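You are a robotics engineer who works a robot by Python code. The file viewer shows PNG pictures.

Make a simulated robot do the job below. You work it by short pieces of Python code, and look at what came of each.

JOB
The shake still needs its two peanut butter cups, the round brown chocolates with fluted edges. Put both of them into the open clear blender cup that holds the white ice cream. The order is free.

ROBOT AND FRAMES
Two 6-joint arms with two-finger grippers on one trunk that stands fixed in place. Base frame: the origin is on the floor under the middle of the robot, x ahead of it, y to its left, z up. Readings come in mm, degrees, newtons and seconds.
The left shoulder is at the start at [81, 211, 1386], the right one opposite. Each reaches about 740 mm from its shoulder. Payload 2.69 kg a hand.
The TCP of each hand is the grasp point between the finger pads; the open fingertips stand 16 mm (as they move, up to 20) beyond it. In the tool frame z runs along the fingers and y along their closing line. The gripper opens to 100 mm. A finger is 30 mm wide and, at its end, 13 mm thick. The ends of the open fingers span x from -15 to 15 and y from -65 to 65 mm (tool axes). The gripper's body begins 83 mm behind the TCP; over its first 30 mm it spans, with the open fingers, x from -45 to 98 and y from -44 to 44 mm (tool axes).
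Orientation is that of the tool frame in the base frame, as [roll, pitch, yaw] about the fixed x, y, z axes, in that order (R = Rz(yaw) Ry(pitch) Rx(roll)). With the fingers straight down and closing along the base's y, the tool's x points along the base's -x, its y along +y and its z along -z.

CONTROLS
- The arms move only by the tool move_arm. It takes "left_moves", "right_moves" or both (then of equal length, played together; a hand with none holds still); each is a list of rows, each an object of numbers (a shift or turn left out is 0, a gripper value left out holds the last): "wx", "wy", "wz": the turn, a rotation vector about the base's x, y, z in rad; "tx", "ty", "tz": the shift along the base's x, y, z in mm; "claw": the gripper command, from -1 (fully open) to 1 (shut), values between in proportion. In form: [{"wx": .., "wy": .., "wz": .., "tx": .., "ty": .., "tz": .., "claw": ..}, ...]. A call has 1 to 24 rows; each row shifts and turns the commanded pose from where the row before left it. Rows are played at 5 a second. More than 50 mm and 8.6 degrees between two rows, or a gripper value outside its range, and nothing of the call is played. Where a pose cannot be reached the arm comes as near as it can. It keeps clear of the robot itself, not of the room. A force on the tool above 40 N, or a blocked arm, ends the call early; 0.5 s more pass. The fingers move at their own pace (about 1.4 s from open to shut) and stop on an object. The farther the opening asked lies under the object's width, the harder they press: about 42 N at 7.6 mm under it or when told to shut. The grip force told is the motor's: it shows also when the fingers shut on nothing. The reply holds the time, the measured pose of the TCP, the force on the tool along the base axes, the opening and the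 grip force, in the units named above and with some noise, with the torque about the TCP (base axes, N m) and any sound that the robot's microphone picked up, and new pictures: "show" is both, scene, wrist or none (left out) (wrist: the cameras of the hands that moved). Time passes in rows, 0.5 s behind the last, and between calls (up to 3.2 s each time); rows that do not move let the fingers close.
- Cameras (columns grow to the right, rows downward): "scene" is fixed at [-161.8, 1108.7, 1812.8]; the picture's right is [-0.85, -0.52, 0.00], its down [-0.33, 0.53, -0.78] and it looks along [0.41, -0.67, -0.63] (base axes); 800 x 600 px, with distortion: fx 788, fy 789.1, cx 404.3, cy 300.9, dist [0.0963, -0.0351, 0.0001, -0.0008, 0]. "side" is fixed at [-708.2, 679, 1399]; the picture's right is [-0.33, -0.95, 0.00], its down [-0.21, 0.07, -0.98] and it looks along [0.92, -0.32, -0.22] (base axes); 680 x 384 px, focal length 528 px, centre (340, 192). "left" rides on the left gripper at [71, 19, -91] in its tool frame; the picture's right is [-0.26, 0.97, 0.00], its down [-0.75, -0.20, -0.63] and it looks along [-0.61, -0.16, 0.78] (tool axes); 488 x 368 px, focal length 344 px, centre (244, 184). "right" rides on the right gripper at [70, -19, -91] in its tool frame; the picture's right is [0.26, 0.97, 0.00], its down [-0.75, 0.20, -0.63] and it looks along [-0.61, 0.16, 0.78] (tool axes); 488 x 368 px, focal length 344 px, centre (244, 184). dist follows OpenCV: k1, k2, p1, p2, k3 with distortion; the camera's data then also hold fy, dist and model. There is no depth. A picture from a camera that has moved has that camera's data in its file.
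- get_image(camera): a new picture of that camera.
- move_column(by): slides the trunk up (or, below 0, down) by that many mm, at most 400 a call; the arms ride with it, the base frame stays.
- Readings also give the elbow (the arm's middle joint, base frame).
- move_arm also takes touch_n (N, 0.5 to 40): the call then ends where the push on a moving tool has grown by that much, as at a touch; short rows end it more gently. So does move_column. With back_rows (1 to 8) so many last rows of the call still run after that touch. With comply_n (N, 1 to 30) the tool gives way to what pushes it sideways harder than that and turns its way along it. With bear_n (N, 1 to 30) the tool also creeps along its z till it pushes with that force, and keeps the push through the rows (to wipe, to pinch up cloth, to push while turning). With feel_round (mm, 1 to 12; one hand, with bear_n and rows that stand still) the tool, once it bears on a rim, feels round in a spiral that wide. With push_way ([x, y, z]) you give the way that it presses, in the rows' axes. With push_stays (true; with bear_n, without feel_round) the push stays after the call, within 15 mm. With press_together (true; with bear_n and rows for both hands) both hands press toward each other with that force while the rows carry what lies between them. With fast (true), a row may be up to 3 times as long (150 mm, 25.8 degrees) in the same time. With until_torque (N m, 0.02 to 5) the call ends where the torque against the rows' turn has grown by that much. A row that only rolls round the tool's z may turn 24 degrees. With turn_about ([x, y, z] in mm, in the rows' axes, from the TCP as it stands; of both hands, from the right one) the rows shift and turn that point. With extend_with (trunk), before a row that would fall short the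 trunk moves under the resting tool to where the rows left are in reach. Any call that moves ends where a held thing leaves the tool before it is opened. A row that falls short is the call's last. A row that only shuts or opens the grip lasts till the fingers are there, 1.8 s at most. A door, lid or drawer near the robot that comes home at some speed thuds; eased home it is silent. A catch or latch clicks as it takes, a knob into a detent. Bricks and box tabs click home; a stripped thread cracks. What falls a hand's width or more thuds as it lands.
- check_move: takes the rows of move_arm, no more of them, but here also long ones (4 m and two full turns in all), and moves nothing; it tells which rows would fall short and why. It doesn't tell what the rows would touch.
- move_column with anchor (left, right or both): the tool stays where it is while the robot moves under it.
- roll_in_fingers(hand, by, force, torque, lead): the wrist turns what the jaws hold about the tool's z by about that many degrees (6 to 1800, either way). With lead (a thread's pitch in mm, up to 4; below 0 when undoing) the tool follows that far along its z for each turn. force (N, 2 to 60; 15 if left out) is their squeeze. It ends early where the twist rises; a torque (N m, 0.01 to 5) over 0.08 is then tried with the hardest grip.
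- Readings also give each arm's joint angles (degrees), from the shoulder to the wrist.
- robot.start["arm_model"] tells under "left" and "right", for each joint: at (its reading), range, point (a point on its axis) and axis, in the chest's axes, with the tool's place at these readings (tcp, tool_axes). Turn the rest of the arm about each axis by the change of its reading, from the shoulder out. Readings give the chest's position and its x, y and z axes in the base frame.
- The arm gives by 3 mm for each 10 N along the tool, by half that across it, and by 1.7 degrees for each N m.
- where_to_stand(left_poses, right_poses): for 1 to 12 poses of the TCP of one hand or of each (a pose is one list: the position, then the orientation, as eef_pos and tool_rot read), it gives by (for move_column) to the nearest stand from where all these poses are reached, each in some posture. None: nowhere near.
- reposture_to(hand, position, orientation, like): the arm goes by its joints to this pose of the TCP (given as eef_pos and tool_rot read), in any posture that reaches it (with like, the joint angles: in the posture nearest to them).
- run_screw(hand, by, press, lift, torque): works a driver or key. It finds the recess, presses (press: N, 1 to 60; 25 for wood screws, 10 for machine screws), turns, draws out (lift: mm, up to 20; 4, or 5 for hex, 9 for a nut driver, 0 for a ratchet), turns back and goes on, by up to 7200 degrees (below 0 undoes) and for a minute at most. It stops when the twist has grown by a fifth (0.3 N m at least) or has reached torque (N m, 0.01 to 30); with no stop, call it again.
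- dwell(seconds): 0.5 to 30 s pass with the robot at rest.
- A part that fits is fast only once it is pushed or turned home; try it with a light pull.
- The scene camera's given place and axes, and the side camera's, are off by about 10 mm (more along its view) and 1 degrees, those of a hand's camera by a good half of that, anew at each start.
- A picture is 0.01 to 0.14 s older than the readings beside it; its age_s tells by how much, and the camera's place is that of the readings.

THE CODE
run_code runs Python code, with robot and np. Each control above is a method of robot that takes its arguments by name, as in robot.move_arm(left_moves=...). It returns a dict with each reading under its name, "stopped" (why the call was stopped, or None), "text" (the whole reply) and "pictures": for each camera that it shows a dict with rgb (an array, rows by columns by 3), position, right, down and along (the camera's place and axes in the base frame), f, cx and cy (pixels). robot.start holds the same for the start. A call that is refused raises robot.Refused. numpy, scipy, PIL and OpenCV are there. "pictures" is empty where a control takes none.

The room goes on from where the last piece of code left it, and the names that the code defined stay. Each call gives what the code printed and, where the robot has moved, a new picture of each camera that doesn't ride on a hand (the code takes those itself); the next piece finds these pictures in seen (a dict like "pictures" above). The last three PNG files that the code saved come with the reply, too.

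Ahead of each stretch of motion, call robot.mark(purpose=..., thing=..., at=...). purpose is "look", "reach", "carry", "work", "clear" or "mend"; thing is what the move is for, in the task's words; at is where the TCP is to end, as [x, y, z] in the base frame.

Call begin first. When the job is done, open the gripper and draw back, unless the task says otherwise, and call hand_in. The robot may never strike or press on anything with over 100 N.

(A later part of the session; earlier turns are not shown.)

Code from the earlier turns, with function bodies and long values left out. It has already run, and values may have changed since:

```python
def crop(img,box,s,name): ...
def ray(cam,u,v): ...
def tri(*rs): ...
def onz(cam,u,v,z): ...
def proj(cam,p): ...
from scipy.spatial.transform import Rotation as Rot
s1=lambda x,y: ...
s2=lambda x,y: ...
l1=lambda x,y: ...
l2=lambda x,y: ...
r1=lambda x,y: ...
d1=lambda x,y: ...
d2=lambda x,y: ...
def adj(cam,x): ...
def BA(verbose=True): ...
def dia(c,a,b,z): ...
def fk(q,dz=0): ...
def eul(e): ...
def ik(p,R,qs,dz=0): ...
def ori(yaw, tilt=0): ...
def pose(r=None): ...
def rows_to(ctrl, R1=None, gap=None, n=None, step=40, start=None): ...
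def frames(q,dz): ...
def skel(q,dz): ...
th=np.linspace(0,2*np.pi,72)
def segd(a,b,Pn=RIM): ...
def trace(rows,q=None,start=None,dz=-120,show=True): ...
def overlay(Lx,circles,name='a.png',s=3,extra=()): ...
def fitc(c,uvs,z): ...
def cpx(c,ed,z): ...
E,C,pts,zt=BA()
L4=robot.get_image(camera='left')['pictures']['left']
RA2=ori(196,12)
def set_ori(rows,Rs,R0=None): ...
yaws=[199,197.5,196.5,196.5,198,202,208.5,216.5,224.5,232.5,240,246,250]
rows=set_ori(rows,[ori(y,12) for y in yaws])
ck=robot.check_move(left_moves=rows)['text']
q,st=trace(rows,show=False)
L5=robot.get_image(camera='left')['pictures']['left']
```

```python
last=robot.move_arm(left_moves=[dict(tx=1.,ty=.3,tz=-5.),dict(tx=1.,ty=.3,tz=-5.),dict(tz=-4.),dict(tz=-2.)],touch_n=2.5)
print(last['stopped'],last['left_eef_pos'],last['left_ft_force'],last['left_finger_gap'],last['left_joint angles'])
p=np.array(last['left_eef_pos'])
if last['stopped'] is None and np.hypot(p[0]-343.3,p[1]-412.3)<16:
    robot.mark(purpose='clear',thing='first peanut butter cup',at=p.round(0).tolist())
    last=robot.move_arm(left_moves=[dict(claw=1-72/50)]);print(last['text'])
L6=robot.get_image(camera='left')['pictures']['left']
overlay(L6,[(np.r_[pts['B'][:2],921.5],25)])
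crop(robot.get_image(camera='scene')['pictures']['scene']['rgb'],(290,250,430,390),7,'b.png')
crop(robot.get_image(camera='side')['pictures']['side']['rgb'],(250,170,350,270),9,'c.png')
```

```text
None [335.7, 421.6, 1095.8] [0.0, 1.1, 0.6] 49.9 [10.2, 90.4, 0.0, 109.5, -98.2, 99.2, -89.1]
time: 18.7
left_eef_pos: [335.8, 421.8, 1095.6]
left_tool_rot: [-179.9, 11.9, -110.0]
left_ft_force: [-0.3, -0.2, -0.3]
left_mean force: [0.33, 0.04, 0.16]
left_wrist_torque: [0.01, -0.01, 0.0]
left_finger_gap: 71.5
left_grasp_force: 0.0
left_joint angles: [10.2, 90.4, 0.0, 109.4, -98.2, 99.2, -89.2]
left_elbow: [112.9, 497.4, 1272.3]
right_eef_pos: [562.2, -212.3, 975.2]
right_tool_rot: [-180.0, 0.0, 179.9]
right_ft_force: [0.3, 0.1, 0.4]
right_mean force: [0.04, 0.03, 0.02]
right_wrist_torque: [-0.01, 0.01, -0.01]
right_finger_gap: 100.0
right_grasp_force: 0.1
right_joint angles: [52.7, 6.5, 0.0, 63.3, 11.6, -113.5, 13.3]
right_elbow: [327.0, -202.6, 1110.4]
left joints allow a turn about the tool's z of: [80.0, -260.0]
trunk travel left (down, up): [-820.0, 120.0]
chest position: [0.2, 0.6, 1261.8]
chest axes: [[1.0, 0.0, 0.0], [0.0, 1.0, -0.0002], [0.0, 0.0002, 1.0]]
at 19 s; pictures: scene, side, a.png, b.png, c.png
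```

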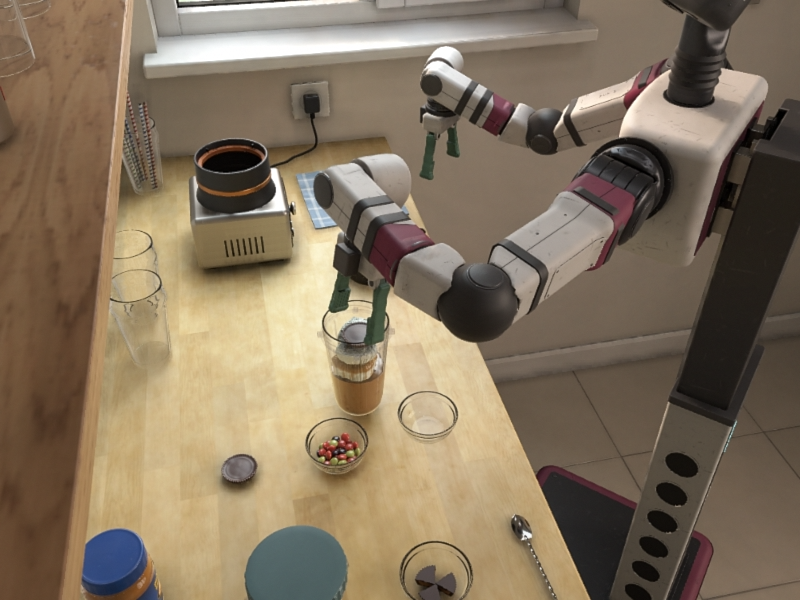

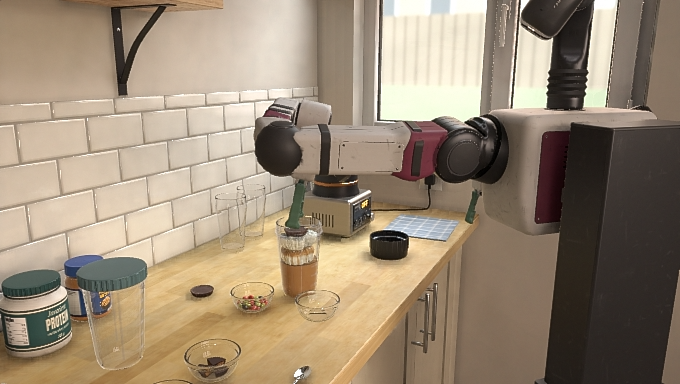

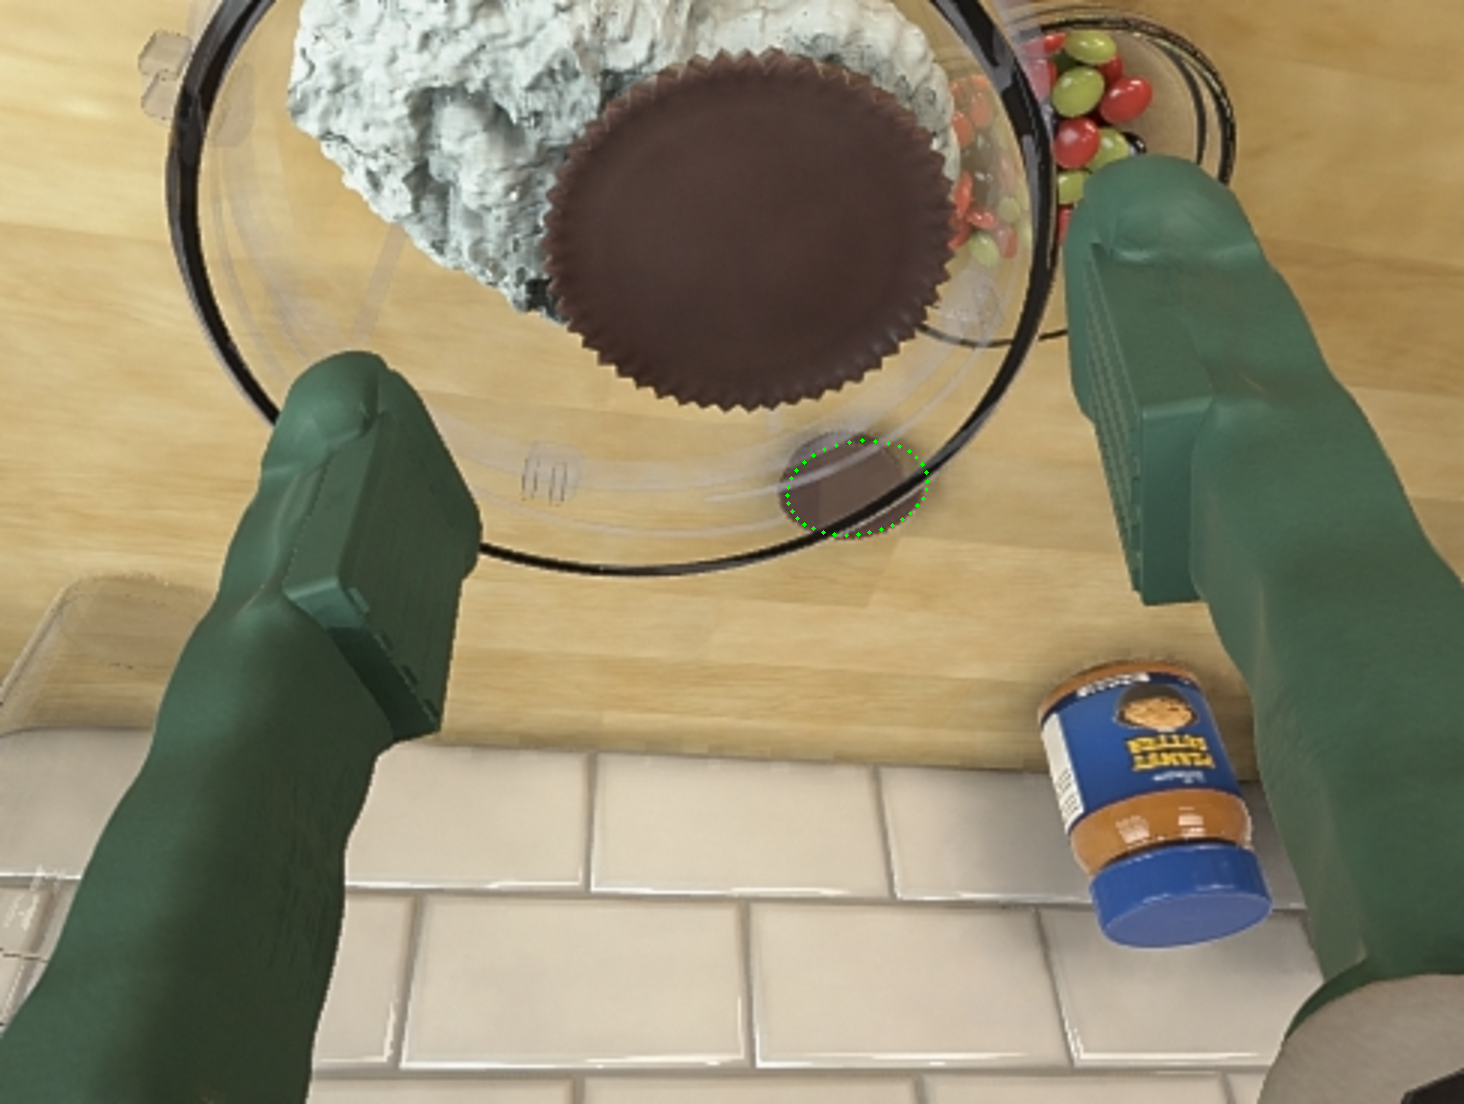

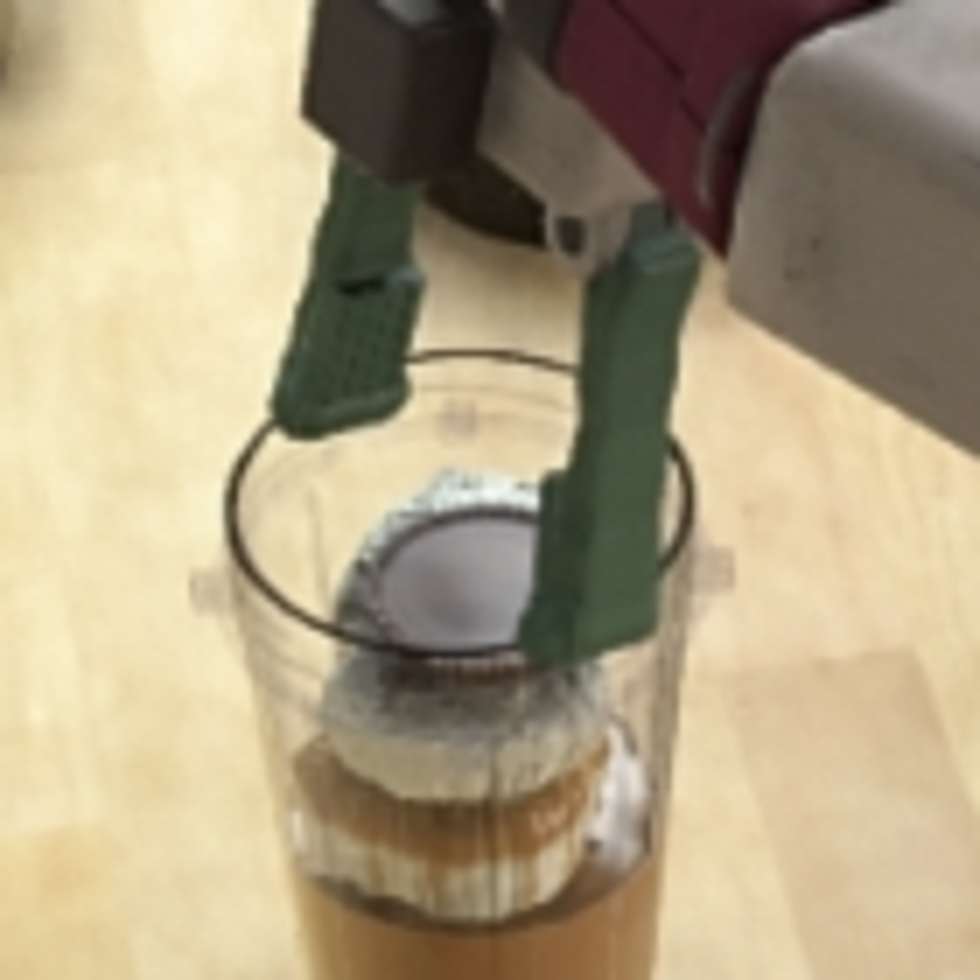

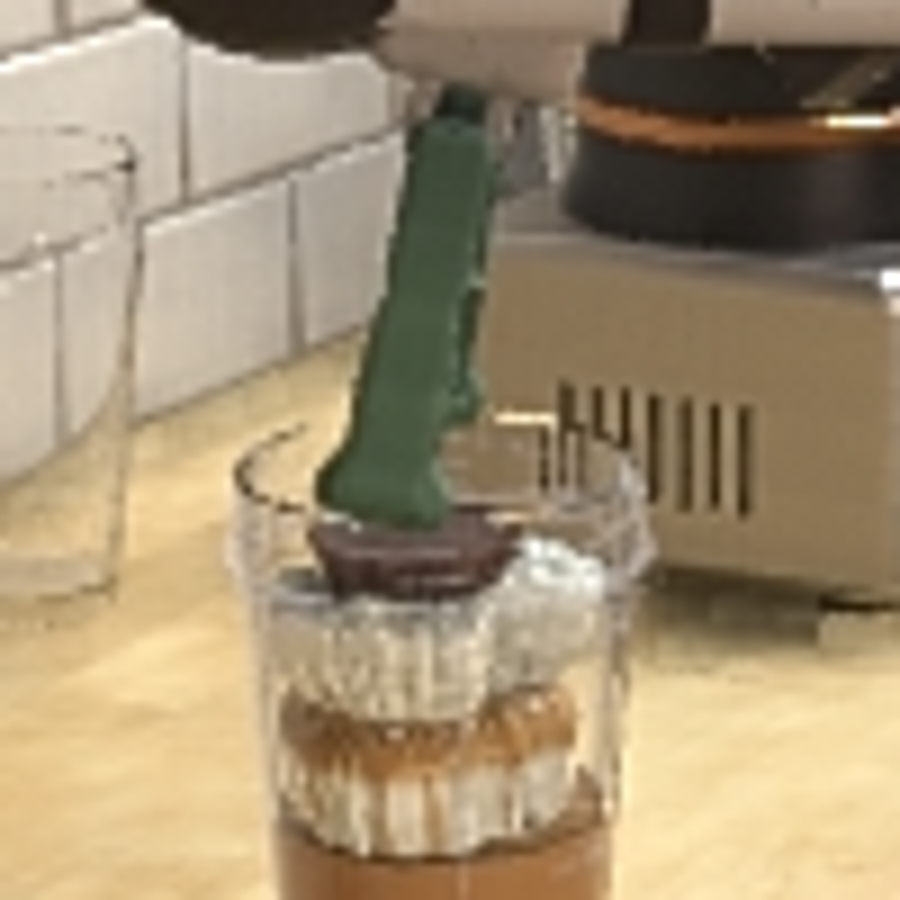

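```python
RIM=np.c_[343+48.5*np.cos(th),412.5+48.5*np.sin(th),np.full(72,1073.5)]
CUP=np.vstack([RIM+[0,0,-d] for d in (0,40,80)]+[np.c_[343+55*np.cos(th),412.5+55*np.sin(th),np.full(72,1060)]])
def boxd(p,R,lo,hi):
    Q=(CUP-p)@R;return round(float(np.linalg.norm(np.maximum(0,np.maximum(lo-Q,Q-hi)),axis=1).min()))
def handclear(path,R):
    return [(boxd(p,R,np.array([-45,-44,-140]),np.array([98,44,-75])),boxd(p,R,np.array([-15,-52,-83]),np.array([15,52,18]))) for p in path]
RB=ori(250,12)
gB=np.array([405.,614.5,933.3])
rows=rows_to([[340,436,1135],[402,605,1150],[408,622,1060],[405,614.5,958]],RB,step=42)
ck=robot.check_move(left_moves=rows+[dict(tz=-26.)])['text'];print(ck)
q,st=trace(rows);print(handclear(list(rows_to.path)+[gB],RB));trace(rows_to([gB],RB,start=st),q,st)
```

```text
every row is in reach
[ 340.  433. 1108.] [ 10.  93.   0. 106. -96.  98. -92.] 0.0 elbow [ 113.  498. 1282.] fa [ 342.  447. 1320.] [279.0, 286.0, 240.0, 236.0, 184.0]
[ 347.  455. 1117.] [ 10.  94.   0. 100. -96.  97. -98.] 0.0 elbow [ 112.  497. 1291.] fa [ 344.  470. 1330.] [285.0, 293.0, 250.0, 248.0, 194.0]
[ 358.  483. 1122.] [  12.   93.    0.   93.  -97.   98. -106.] 0.0 elbow [ 114.  497. 1287.] fa [ 347.  499. 1334.] [282.0, 289.0, 256.0, 250.0, 196.0]
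[ 369.  516. 1121.] [  15.   90.    0.   84. -102.  100. -114.] 0.0 elbow [ 123.  497. 1274.] fa [ 350.  532. 1332.] [270.0, 274.0, 253.0, 248.0, 196.0]
[ 382.  549. 1112.] [  19.   86.    0.   74. -108.  100. -123.] 0.0 elbow [ 136.  495. 1258.] fa [ 353.  564. 1322.] [252.0, 253.0, 243.0, 244.0, 195.0]
[ 393.  580. 1092.] [  23.   82.    0.   64. -115.   99. -132.] 0.0 elbow [ 151.  490. 1242.] fa [ 357.  592. 1302.] [231.0, 231.0, 226.0, 234.0, 190.0]
[ 400.  601. 1063.] [  25.   77.    0.   56. -121.   95. -138.] 0.0 elbow [ 163.  485. 1226.] fa [ 359.  611. 1272.] [210.0, 210.0, 206.0, 217.0, 180.0]
[ 404.  612. 1031.] [  25.   74.    0.   51. -124.   91. -141.] 0.0 elbow [ 171.  480. 1210.] fa [ 360.  620. 1239.] [193.0, 193.0, 186.0, 196.0, 165.0]
[ 405.  615. 1000.] [  25.   71.    0.   47. -126.   87. -143.] 0.0 elbow [ 175.  475. 1196.] fa [ 360.  623. 1208.] [179.0, 179.0, 168.0, 175.0, 151.0]
[405. 615. 976.] [  24.   68.    0.   45. -127.   83. -144.] 0.0 elbow [ 176.  471. 1184.] fa [ 359.  622. 1183.] [169.0, 169.0, 154.0, 158.0, 140.0]
[405. 614. 958.] [  24.   67.    0.   44. -128.   81. -144.] 0.0 elbow [ 178.  468. 1176.] fa [ 358.  621. 1166.] [162.0, 162.0, 145.0, 146.0, 134.0]
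[(85, 2), (95, 14), (99, 23), (102, 30), (100, 54), (91, 82), (73, 108), (56, 124), (48, 129), (43, 127), (38, 125), (33, 126), (33, 132)]
[405. 614. 946.] [  24.   65.    0.   42. -129.   80. -145.] 0.0 elbow [ 180.  465. 1170.] fa [ 358.  621. 1153.] [156.0, 156.0, 138.0, 140.0, 132.0]
[405. 614. 933.] [  24.   64.    0.   41. -130.   78. -146.] 0.0 elbow [ 182.  462. 1165.] fa [ 357.  620. 1141.] [150.0, 150.0, 131.0, 134.0, 129.0]
at 19 s; pictures: scene, side
```

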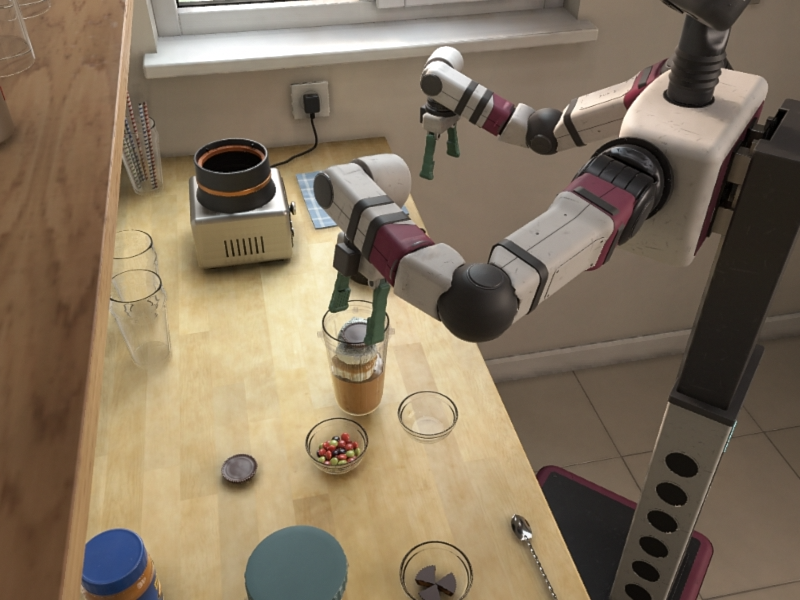

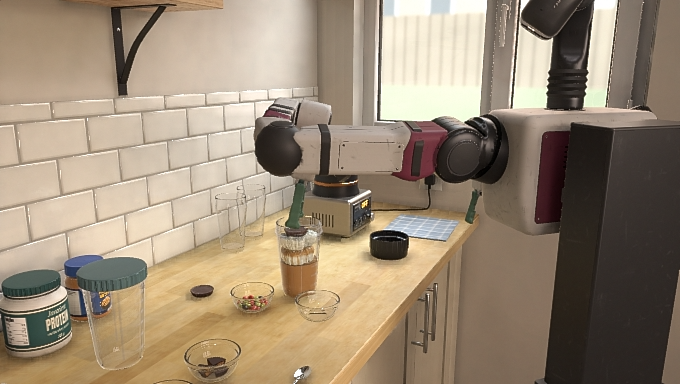

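```python
robot.mark(purpose='reach',thing='second peanut butter cup',at=[405,615,933])
last=robot.move_arm(left_moves=rows);print(last['text'])
L7=robot.get_image(camera='left')['pictures']['left']
overlay(L7,[([405,614.5,921.5],25)])
```

```text
time: 21.5
left_eef_pos: [402.2, 616.9, 959.4]
left_tool_rot: [-180.0, 11.9, -110.1]
left_ft_force: [0.2, -0.8, 0.3]
left_wrist_torque: [0.02, 0.03, 0.0]
left_finger_gap: 71.5
left_grasp_force: 0.0
left_joint angles: [23.0, 67.3, 0.0, 44.3, -127.0, 81.4, -144.2]
left_elbow: [175.9, 472.4, 1177.8]
right_eef_pos: [562.4, -212.3, 975.1]
right_tool_rot: [-180.0, 0.0, 179.9]
right_ft_force: [0.4, -0.9, -0.6]
right_wrist_torque: [-0.03, 0.02, -0.01]
right_finger_gap: 100.0
right_grasp_force: 0.0
right_joint angles: [52.7, 6.5, 0.0, 63.3, 11.5, -113.5, 13.3]
right_elbow: [327.0, -202.6, 1110.4]
left joints allow a turn about the tool's z of: [20.0, -310.0]
trunk travel left (down, up): [-820.0, 120.0]
chest position: [0.3, 0.5, 1261.8]
chest axes: [[1.0, 0.0, -0.0002], [0.0, 1.0, -0.0001], [0.0002, 0.0001, 1.0]]
at 21 s; pictures: scene, side, a.png
```

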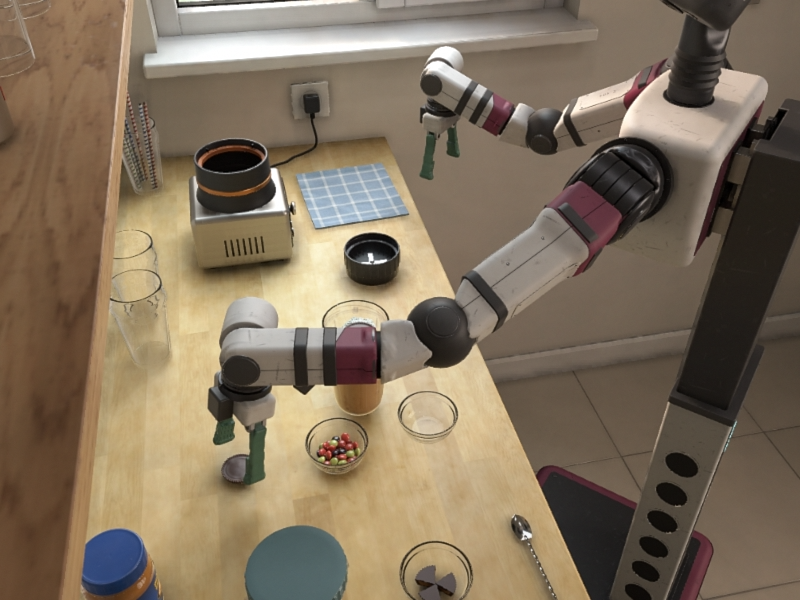

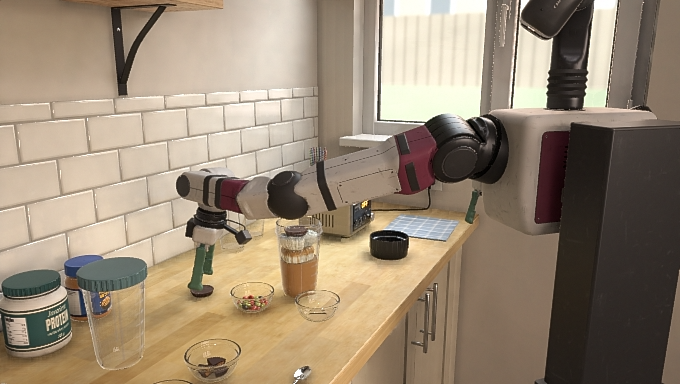

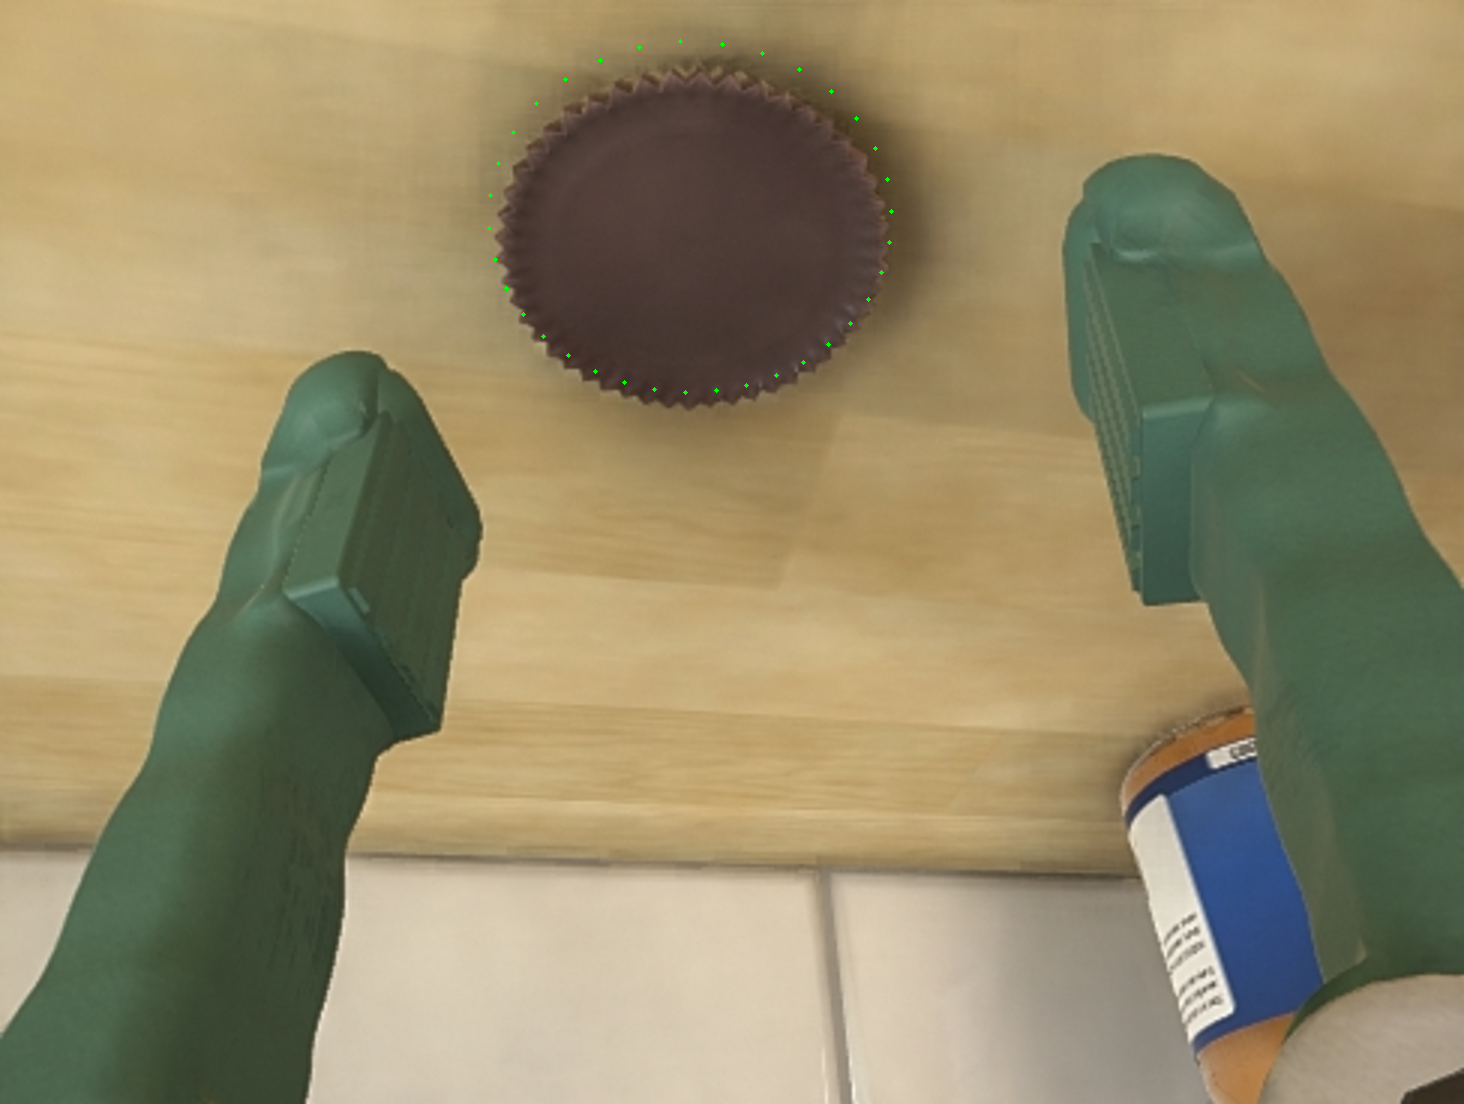

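```python
r=robot.get_image(camera='left');L7=r['pictures']['left'];print(r.get('left_eef_pos'))
cB,dB=fitc(adj(L7,E['L']),np.array([(495,240),(515,166),(570,113),(640,82),(700,74),(765,90),(835,128),(880,195),(888,250),(855,332),(780,390),(690,409),(600,388),(525,327)])/3,921.5)
cA,dA=fitc(adj(L4,E['L']),np.array([(511,345),(533,276),(604,219),(697,184),(770,183),(870,208),(937,260),(962,372),(903,472),(820,516),(724,529),(618,507),(558,468)])/3,921.5)
off=Rot.from_euler('z',50,degrees=True).apply(np.r_[np.array([327.7,283.6])-cA,0])
gB=np.r_[cB,933.3]+off;print(cA,dA,cB,dB,gB)
cmd=np.array([405,614.5,958.3])
d=gB-cmd;print(d)
if np.hypot(*d[:2])<7:
    rows=[dict(tx=d[0]*a,ty=d[1]*a,tz=d[2]*b) for a,b in((.4,.3),(.4,.32),(.2,.25),(0,.13))]
    last=robot.move_arm(left_moves=rows,touch_n=3);print(last['stopped'],last['left_eef_pos'],last['left_ft_force'])
L8=robot.get_image(camera='left')['pictures']['left']
overlay(L8,[])
```

```text
None
[326.5 284.4] 49.2 [406.9 617.3] 49.5 [408.28418069 617.70502324 933.3       ]
[  3.28418069   3.20502324 -25.        ]
None [406.4, 618.6, 935.0] [0.2, -0.3, -0.5]
at 23 s; pictures: scene, side, a.png
```

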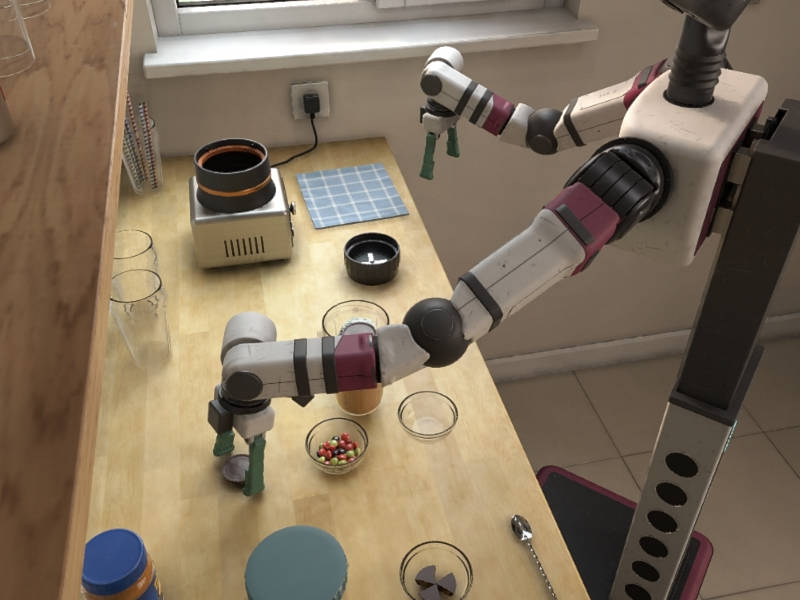

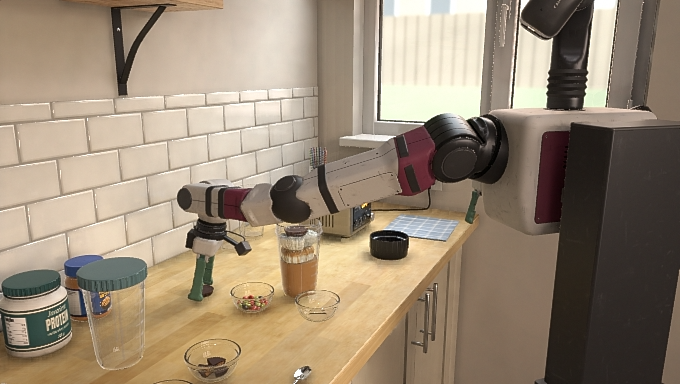

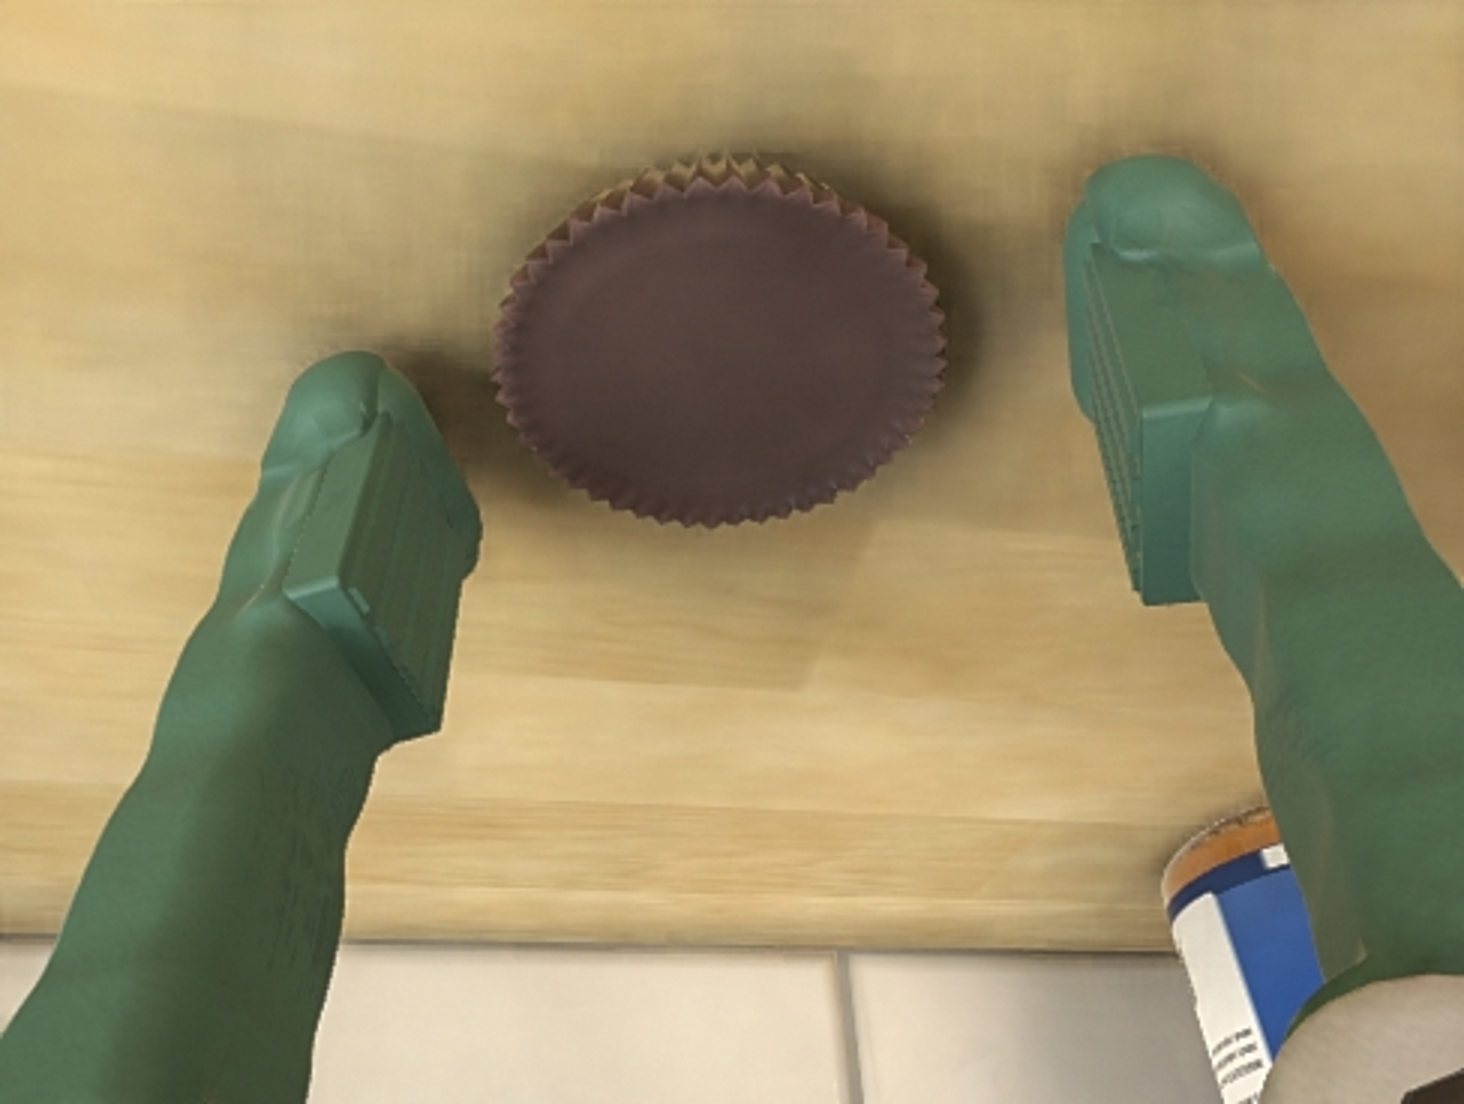

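```python
last=robot.move_arm(left_moves=[dict(tx=1.3,ty=-.4,tz=-1.3,claw=-0.3),dict(claw=1-45.5/50)])
print(last['stopped'],last['left_eef_pos'],last['left_ft_force'],last['left_finger_gap'],last['left_grasp_force'])
e6=np.array([(544,245),(556,170),(606,103),(690,60),(780,52),(860,72),(922,130),(954,215),(934,305),(862,378),(755,410),(660,394),(583,336)])/3
for z in (1056,1060,1064):print(z,fitc(adj(L6,E['L']),e6,z))
print('rim',fitc(adj(L6,E['L']),np.array([(181,170),(200,60),(200,290),(262,405),(500,552),(640,570),(800,542),(960,440),(1035,290),(1040,150),(975,20)])/3,1073.5))
rows=rows_to([[410,624,1060],[403,606,1155],[345,432,1142],[339,418,1112]],RB,step=40)
ck=robot.check_move(left_moves=rows)['text'];print(ck)
q,st=trace(rows);print(handclear(list(rows_to.path),RB))
L9=robot.get_image(camera='left')['pictures']['left']
overlay(L9,[])
```

```text
None [408.1, 617.5, 932.9] [-0.7, -0.5, -0.1] 50.0 16.0
1056 (array([333.4, 426. ]), np.float64(52.6))
1060 (array([332. , 423.5]), np.float64(50.8))
1064 (array([330.6, 421. ]), np.float64(48.9))
rim (array([343. , 413.6]), np.float64(93.4))
every row is in reach
[408. 618. 950.] [  26.   65.    0.   40. -129.   80. -146.] 0.0 elbow [ 186.  464. 1174.] fa [ 360.  624. 1157.] [154.0, 154.0, 138.0, 146.0, 137.0]
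[408. 618. 974.] [  26.   68.    0.   43. -128.   83. -145.] 0.0 elbow [ 182.  469. 1184.] fa [ 361.  625. 1181.] [164.0, 164.0, 152.0, 160.0, 143.0]
[ 408.  617. 1003.] [  26.   71.    0.   46. -126.   87. -143.] 0.0 elbow [ 178.  475. 1197.] fa [ 361.  624. 1211.] [178.0, 178.0, 168.0, 179.0, 154.0]
[ 405.  611. 1036.] [  26.   74.    0.   51. -124.   92. -141.] 0.0 elbow [ 172.  480. 1212.] fa [ 361.  619. 1244.] [194.0, 194.0, 187.0, 200.0, 168.0]
[ 401.  597. 1069.] [  25.   78.    0.   57. -120.   96. -137.] 0.0 elbow [ 163.  486. 1228.] fa [ 360.  607. 1278.] [212.0, 212.0, 208.0, 221.0, 182.0]
[ 393.  575. 1098.] [  23.   82.    0.   65. -115.  100. -131.] 0.0 elbow [ 151.  491. 1244.] fa [ 358.  587. 1307.] [232.0, 232.0, 228.0, 238.0, 193.0]
[ 383.  544. 1117.] [  20.   86.    0.   75. -109.  102. -122.] 0.0 elbow [ 138.  494. 1259.] fa [ 355.  559. 1328.] [251.0, 253.0, 244.0, 249.0, 199.0]
[ 371.  512. 1128.] [  17.   90.    0.   84. -103.  102. -114.] 0.0 elbow [ 127.  496. 1274.] fa [ 353.  527. 1339.] [267.0, 271.0, 255.0, 255.0, 202.0]
[ 361.  480. 1131.] [  15.   92.    0.   92.  -99.  101. -106.] 0.0 elbow [ 121.  497. 1283.] fa [ 350.  496. 1343.] [276.0, 282.0, 258.0, 259.0, 204.0]
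[ 351.  452. 1128.] [ 14.  93.   0. 100. -97. 102. -98.] 0.0 elbow [ 119.  497. 1285.] fa [ 348.  467. 1341.] [278.0, 284.0, 254.0, 259.0, 205.0]
[ 344.  431. 1122.] [ 15.  91.   0. 105. -97. 103. -93.] 0.0 elbow [ 122.  497. 1278.] fa [ 346.  444. 1335.] [273.0, 278.0, 246.0, 250.0, 198.0]
[ 339.  418. 1112.] [ 15.  89.   0. 109. -98. 104. -89.] 0.0 elbow [ 124.  497. 1268.] fa [ 344.  430. 1324.] [265.0, 269.0, 234.0, 239.0, 186.0]
[(36, 136), (36, 133), (41, 129), (46, 129), (50, 129), (59, 122), (78, 105), (97, 80), (107, 55), (110, 38), (110, 34), (109, 28), (102, 18)]
at 25 s; pictures: scene, side, a.png
```

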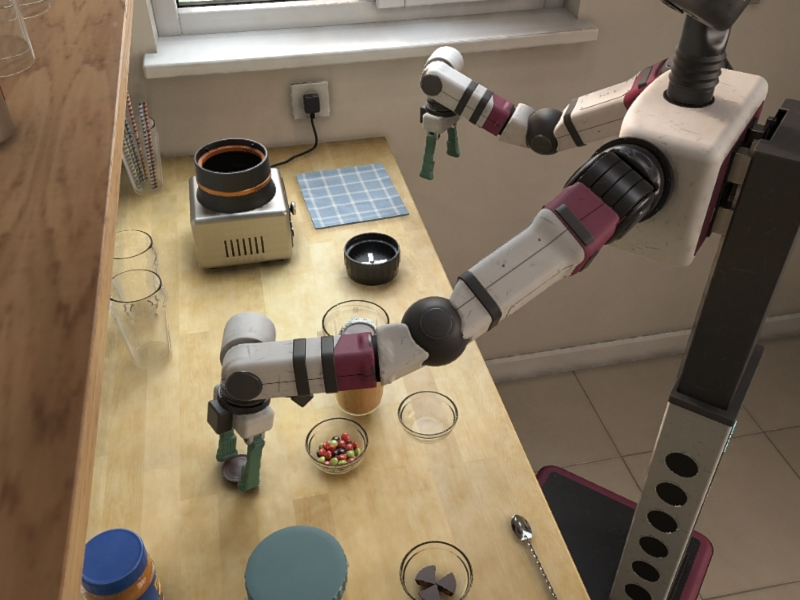

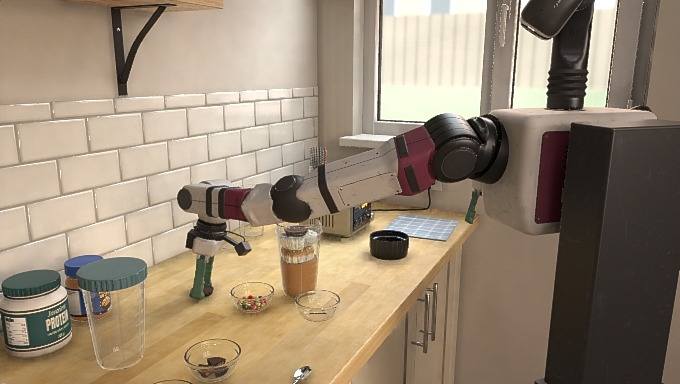

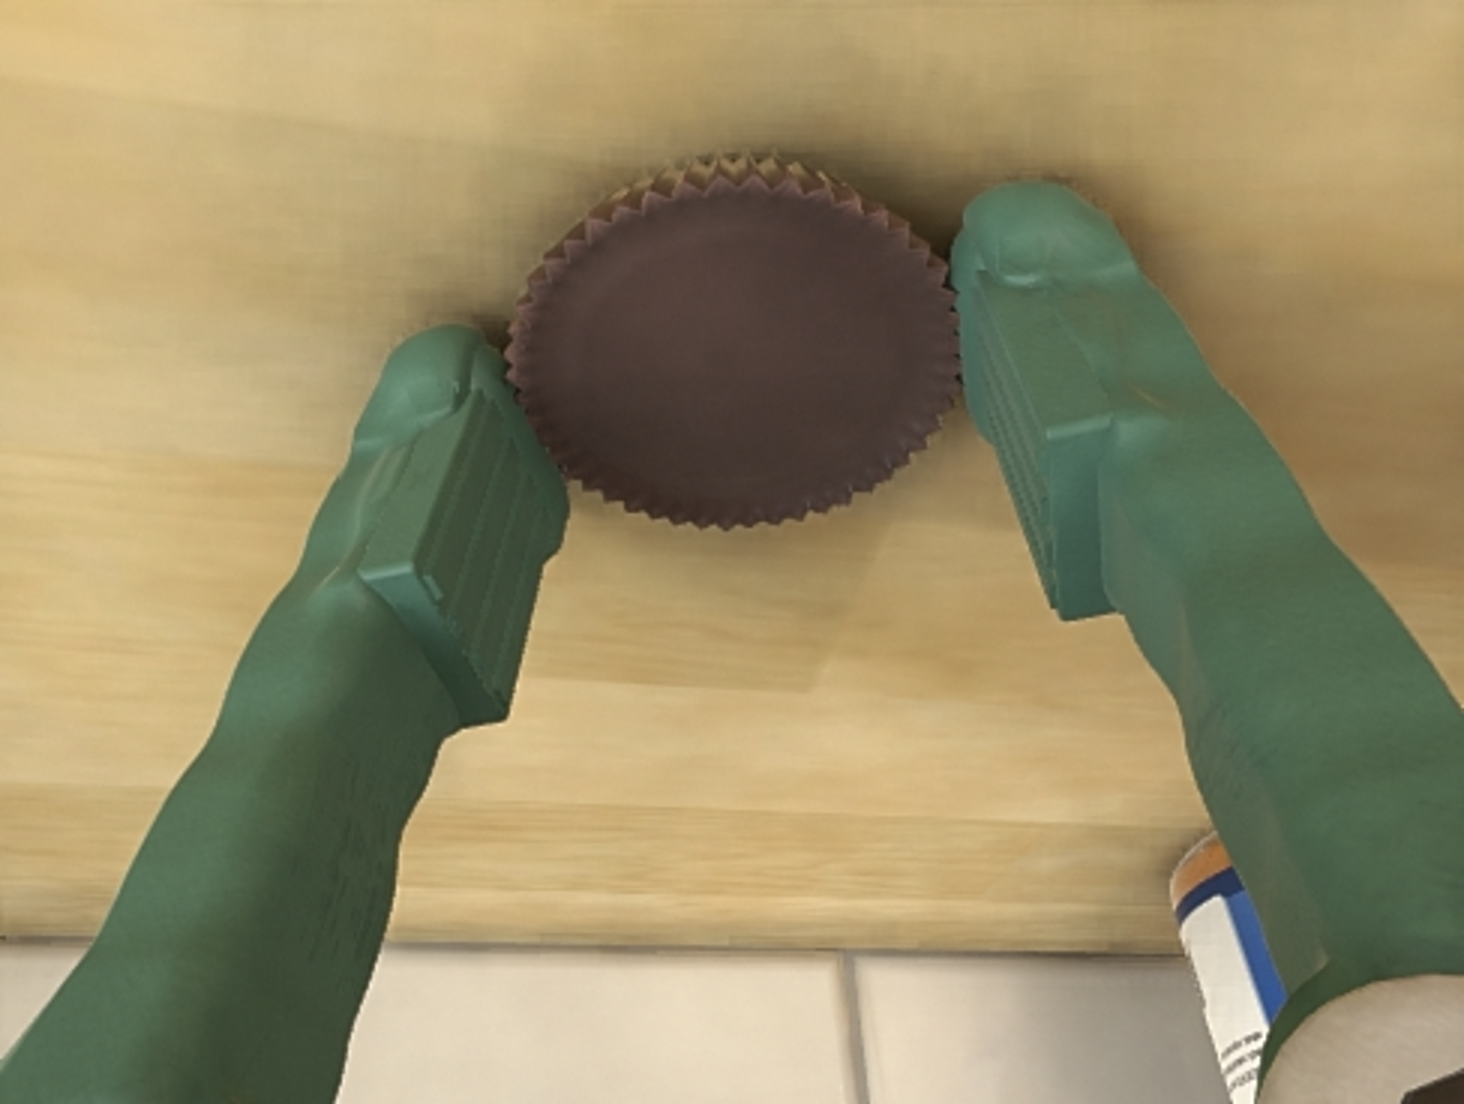

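```python
robot.mark(purpose='carry',thing='second peanut butter cup into the blender cup',at=[340,417,1096])
rows=rows_to([[410,624,1060],[403,606,1155],[345,428,1142],[340.5,417,1110]],RB,step=40)+[dict(tz=-8.),dict(tz=-4.)]
ck=robot.check_move(left_moves=rows)['text'];print(ck)
if 'every row' in ck:
    last=robot.move_arm(left_moves=rows);print(last['stopped'],last['left_eef_pos'],last['left_ft_force'],last['left_finger_gap'],last['left_grasp_force'],last['left_joint angles'])
L10=robot.get_image(camera='left')['pictures']['left']
overlay(L10,[([343,413.6,1073.5],46.7)])
crop(robot.get_image(camera='scene')['pictures']['scene']['rgb'],(290,250,430,390),7,'b.png')
crop(robot.get_image(camera='side')['pictures']['side']['rgb'],(250,170,350,270),9,'c.png')
```

```text
every row is in reach
None [340.5, 416.8, 1097.3] [0.6, 0.3, -0.2] 50.0 15.6 [13.5, 87.0, 0.0, 109.3, -100.3, 103.4, -88.9]
at 28 s; pictures: scene, side, a.png, b.png, c.png
```

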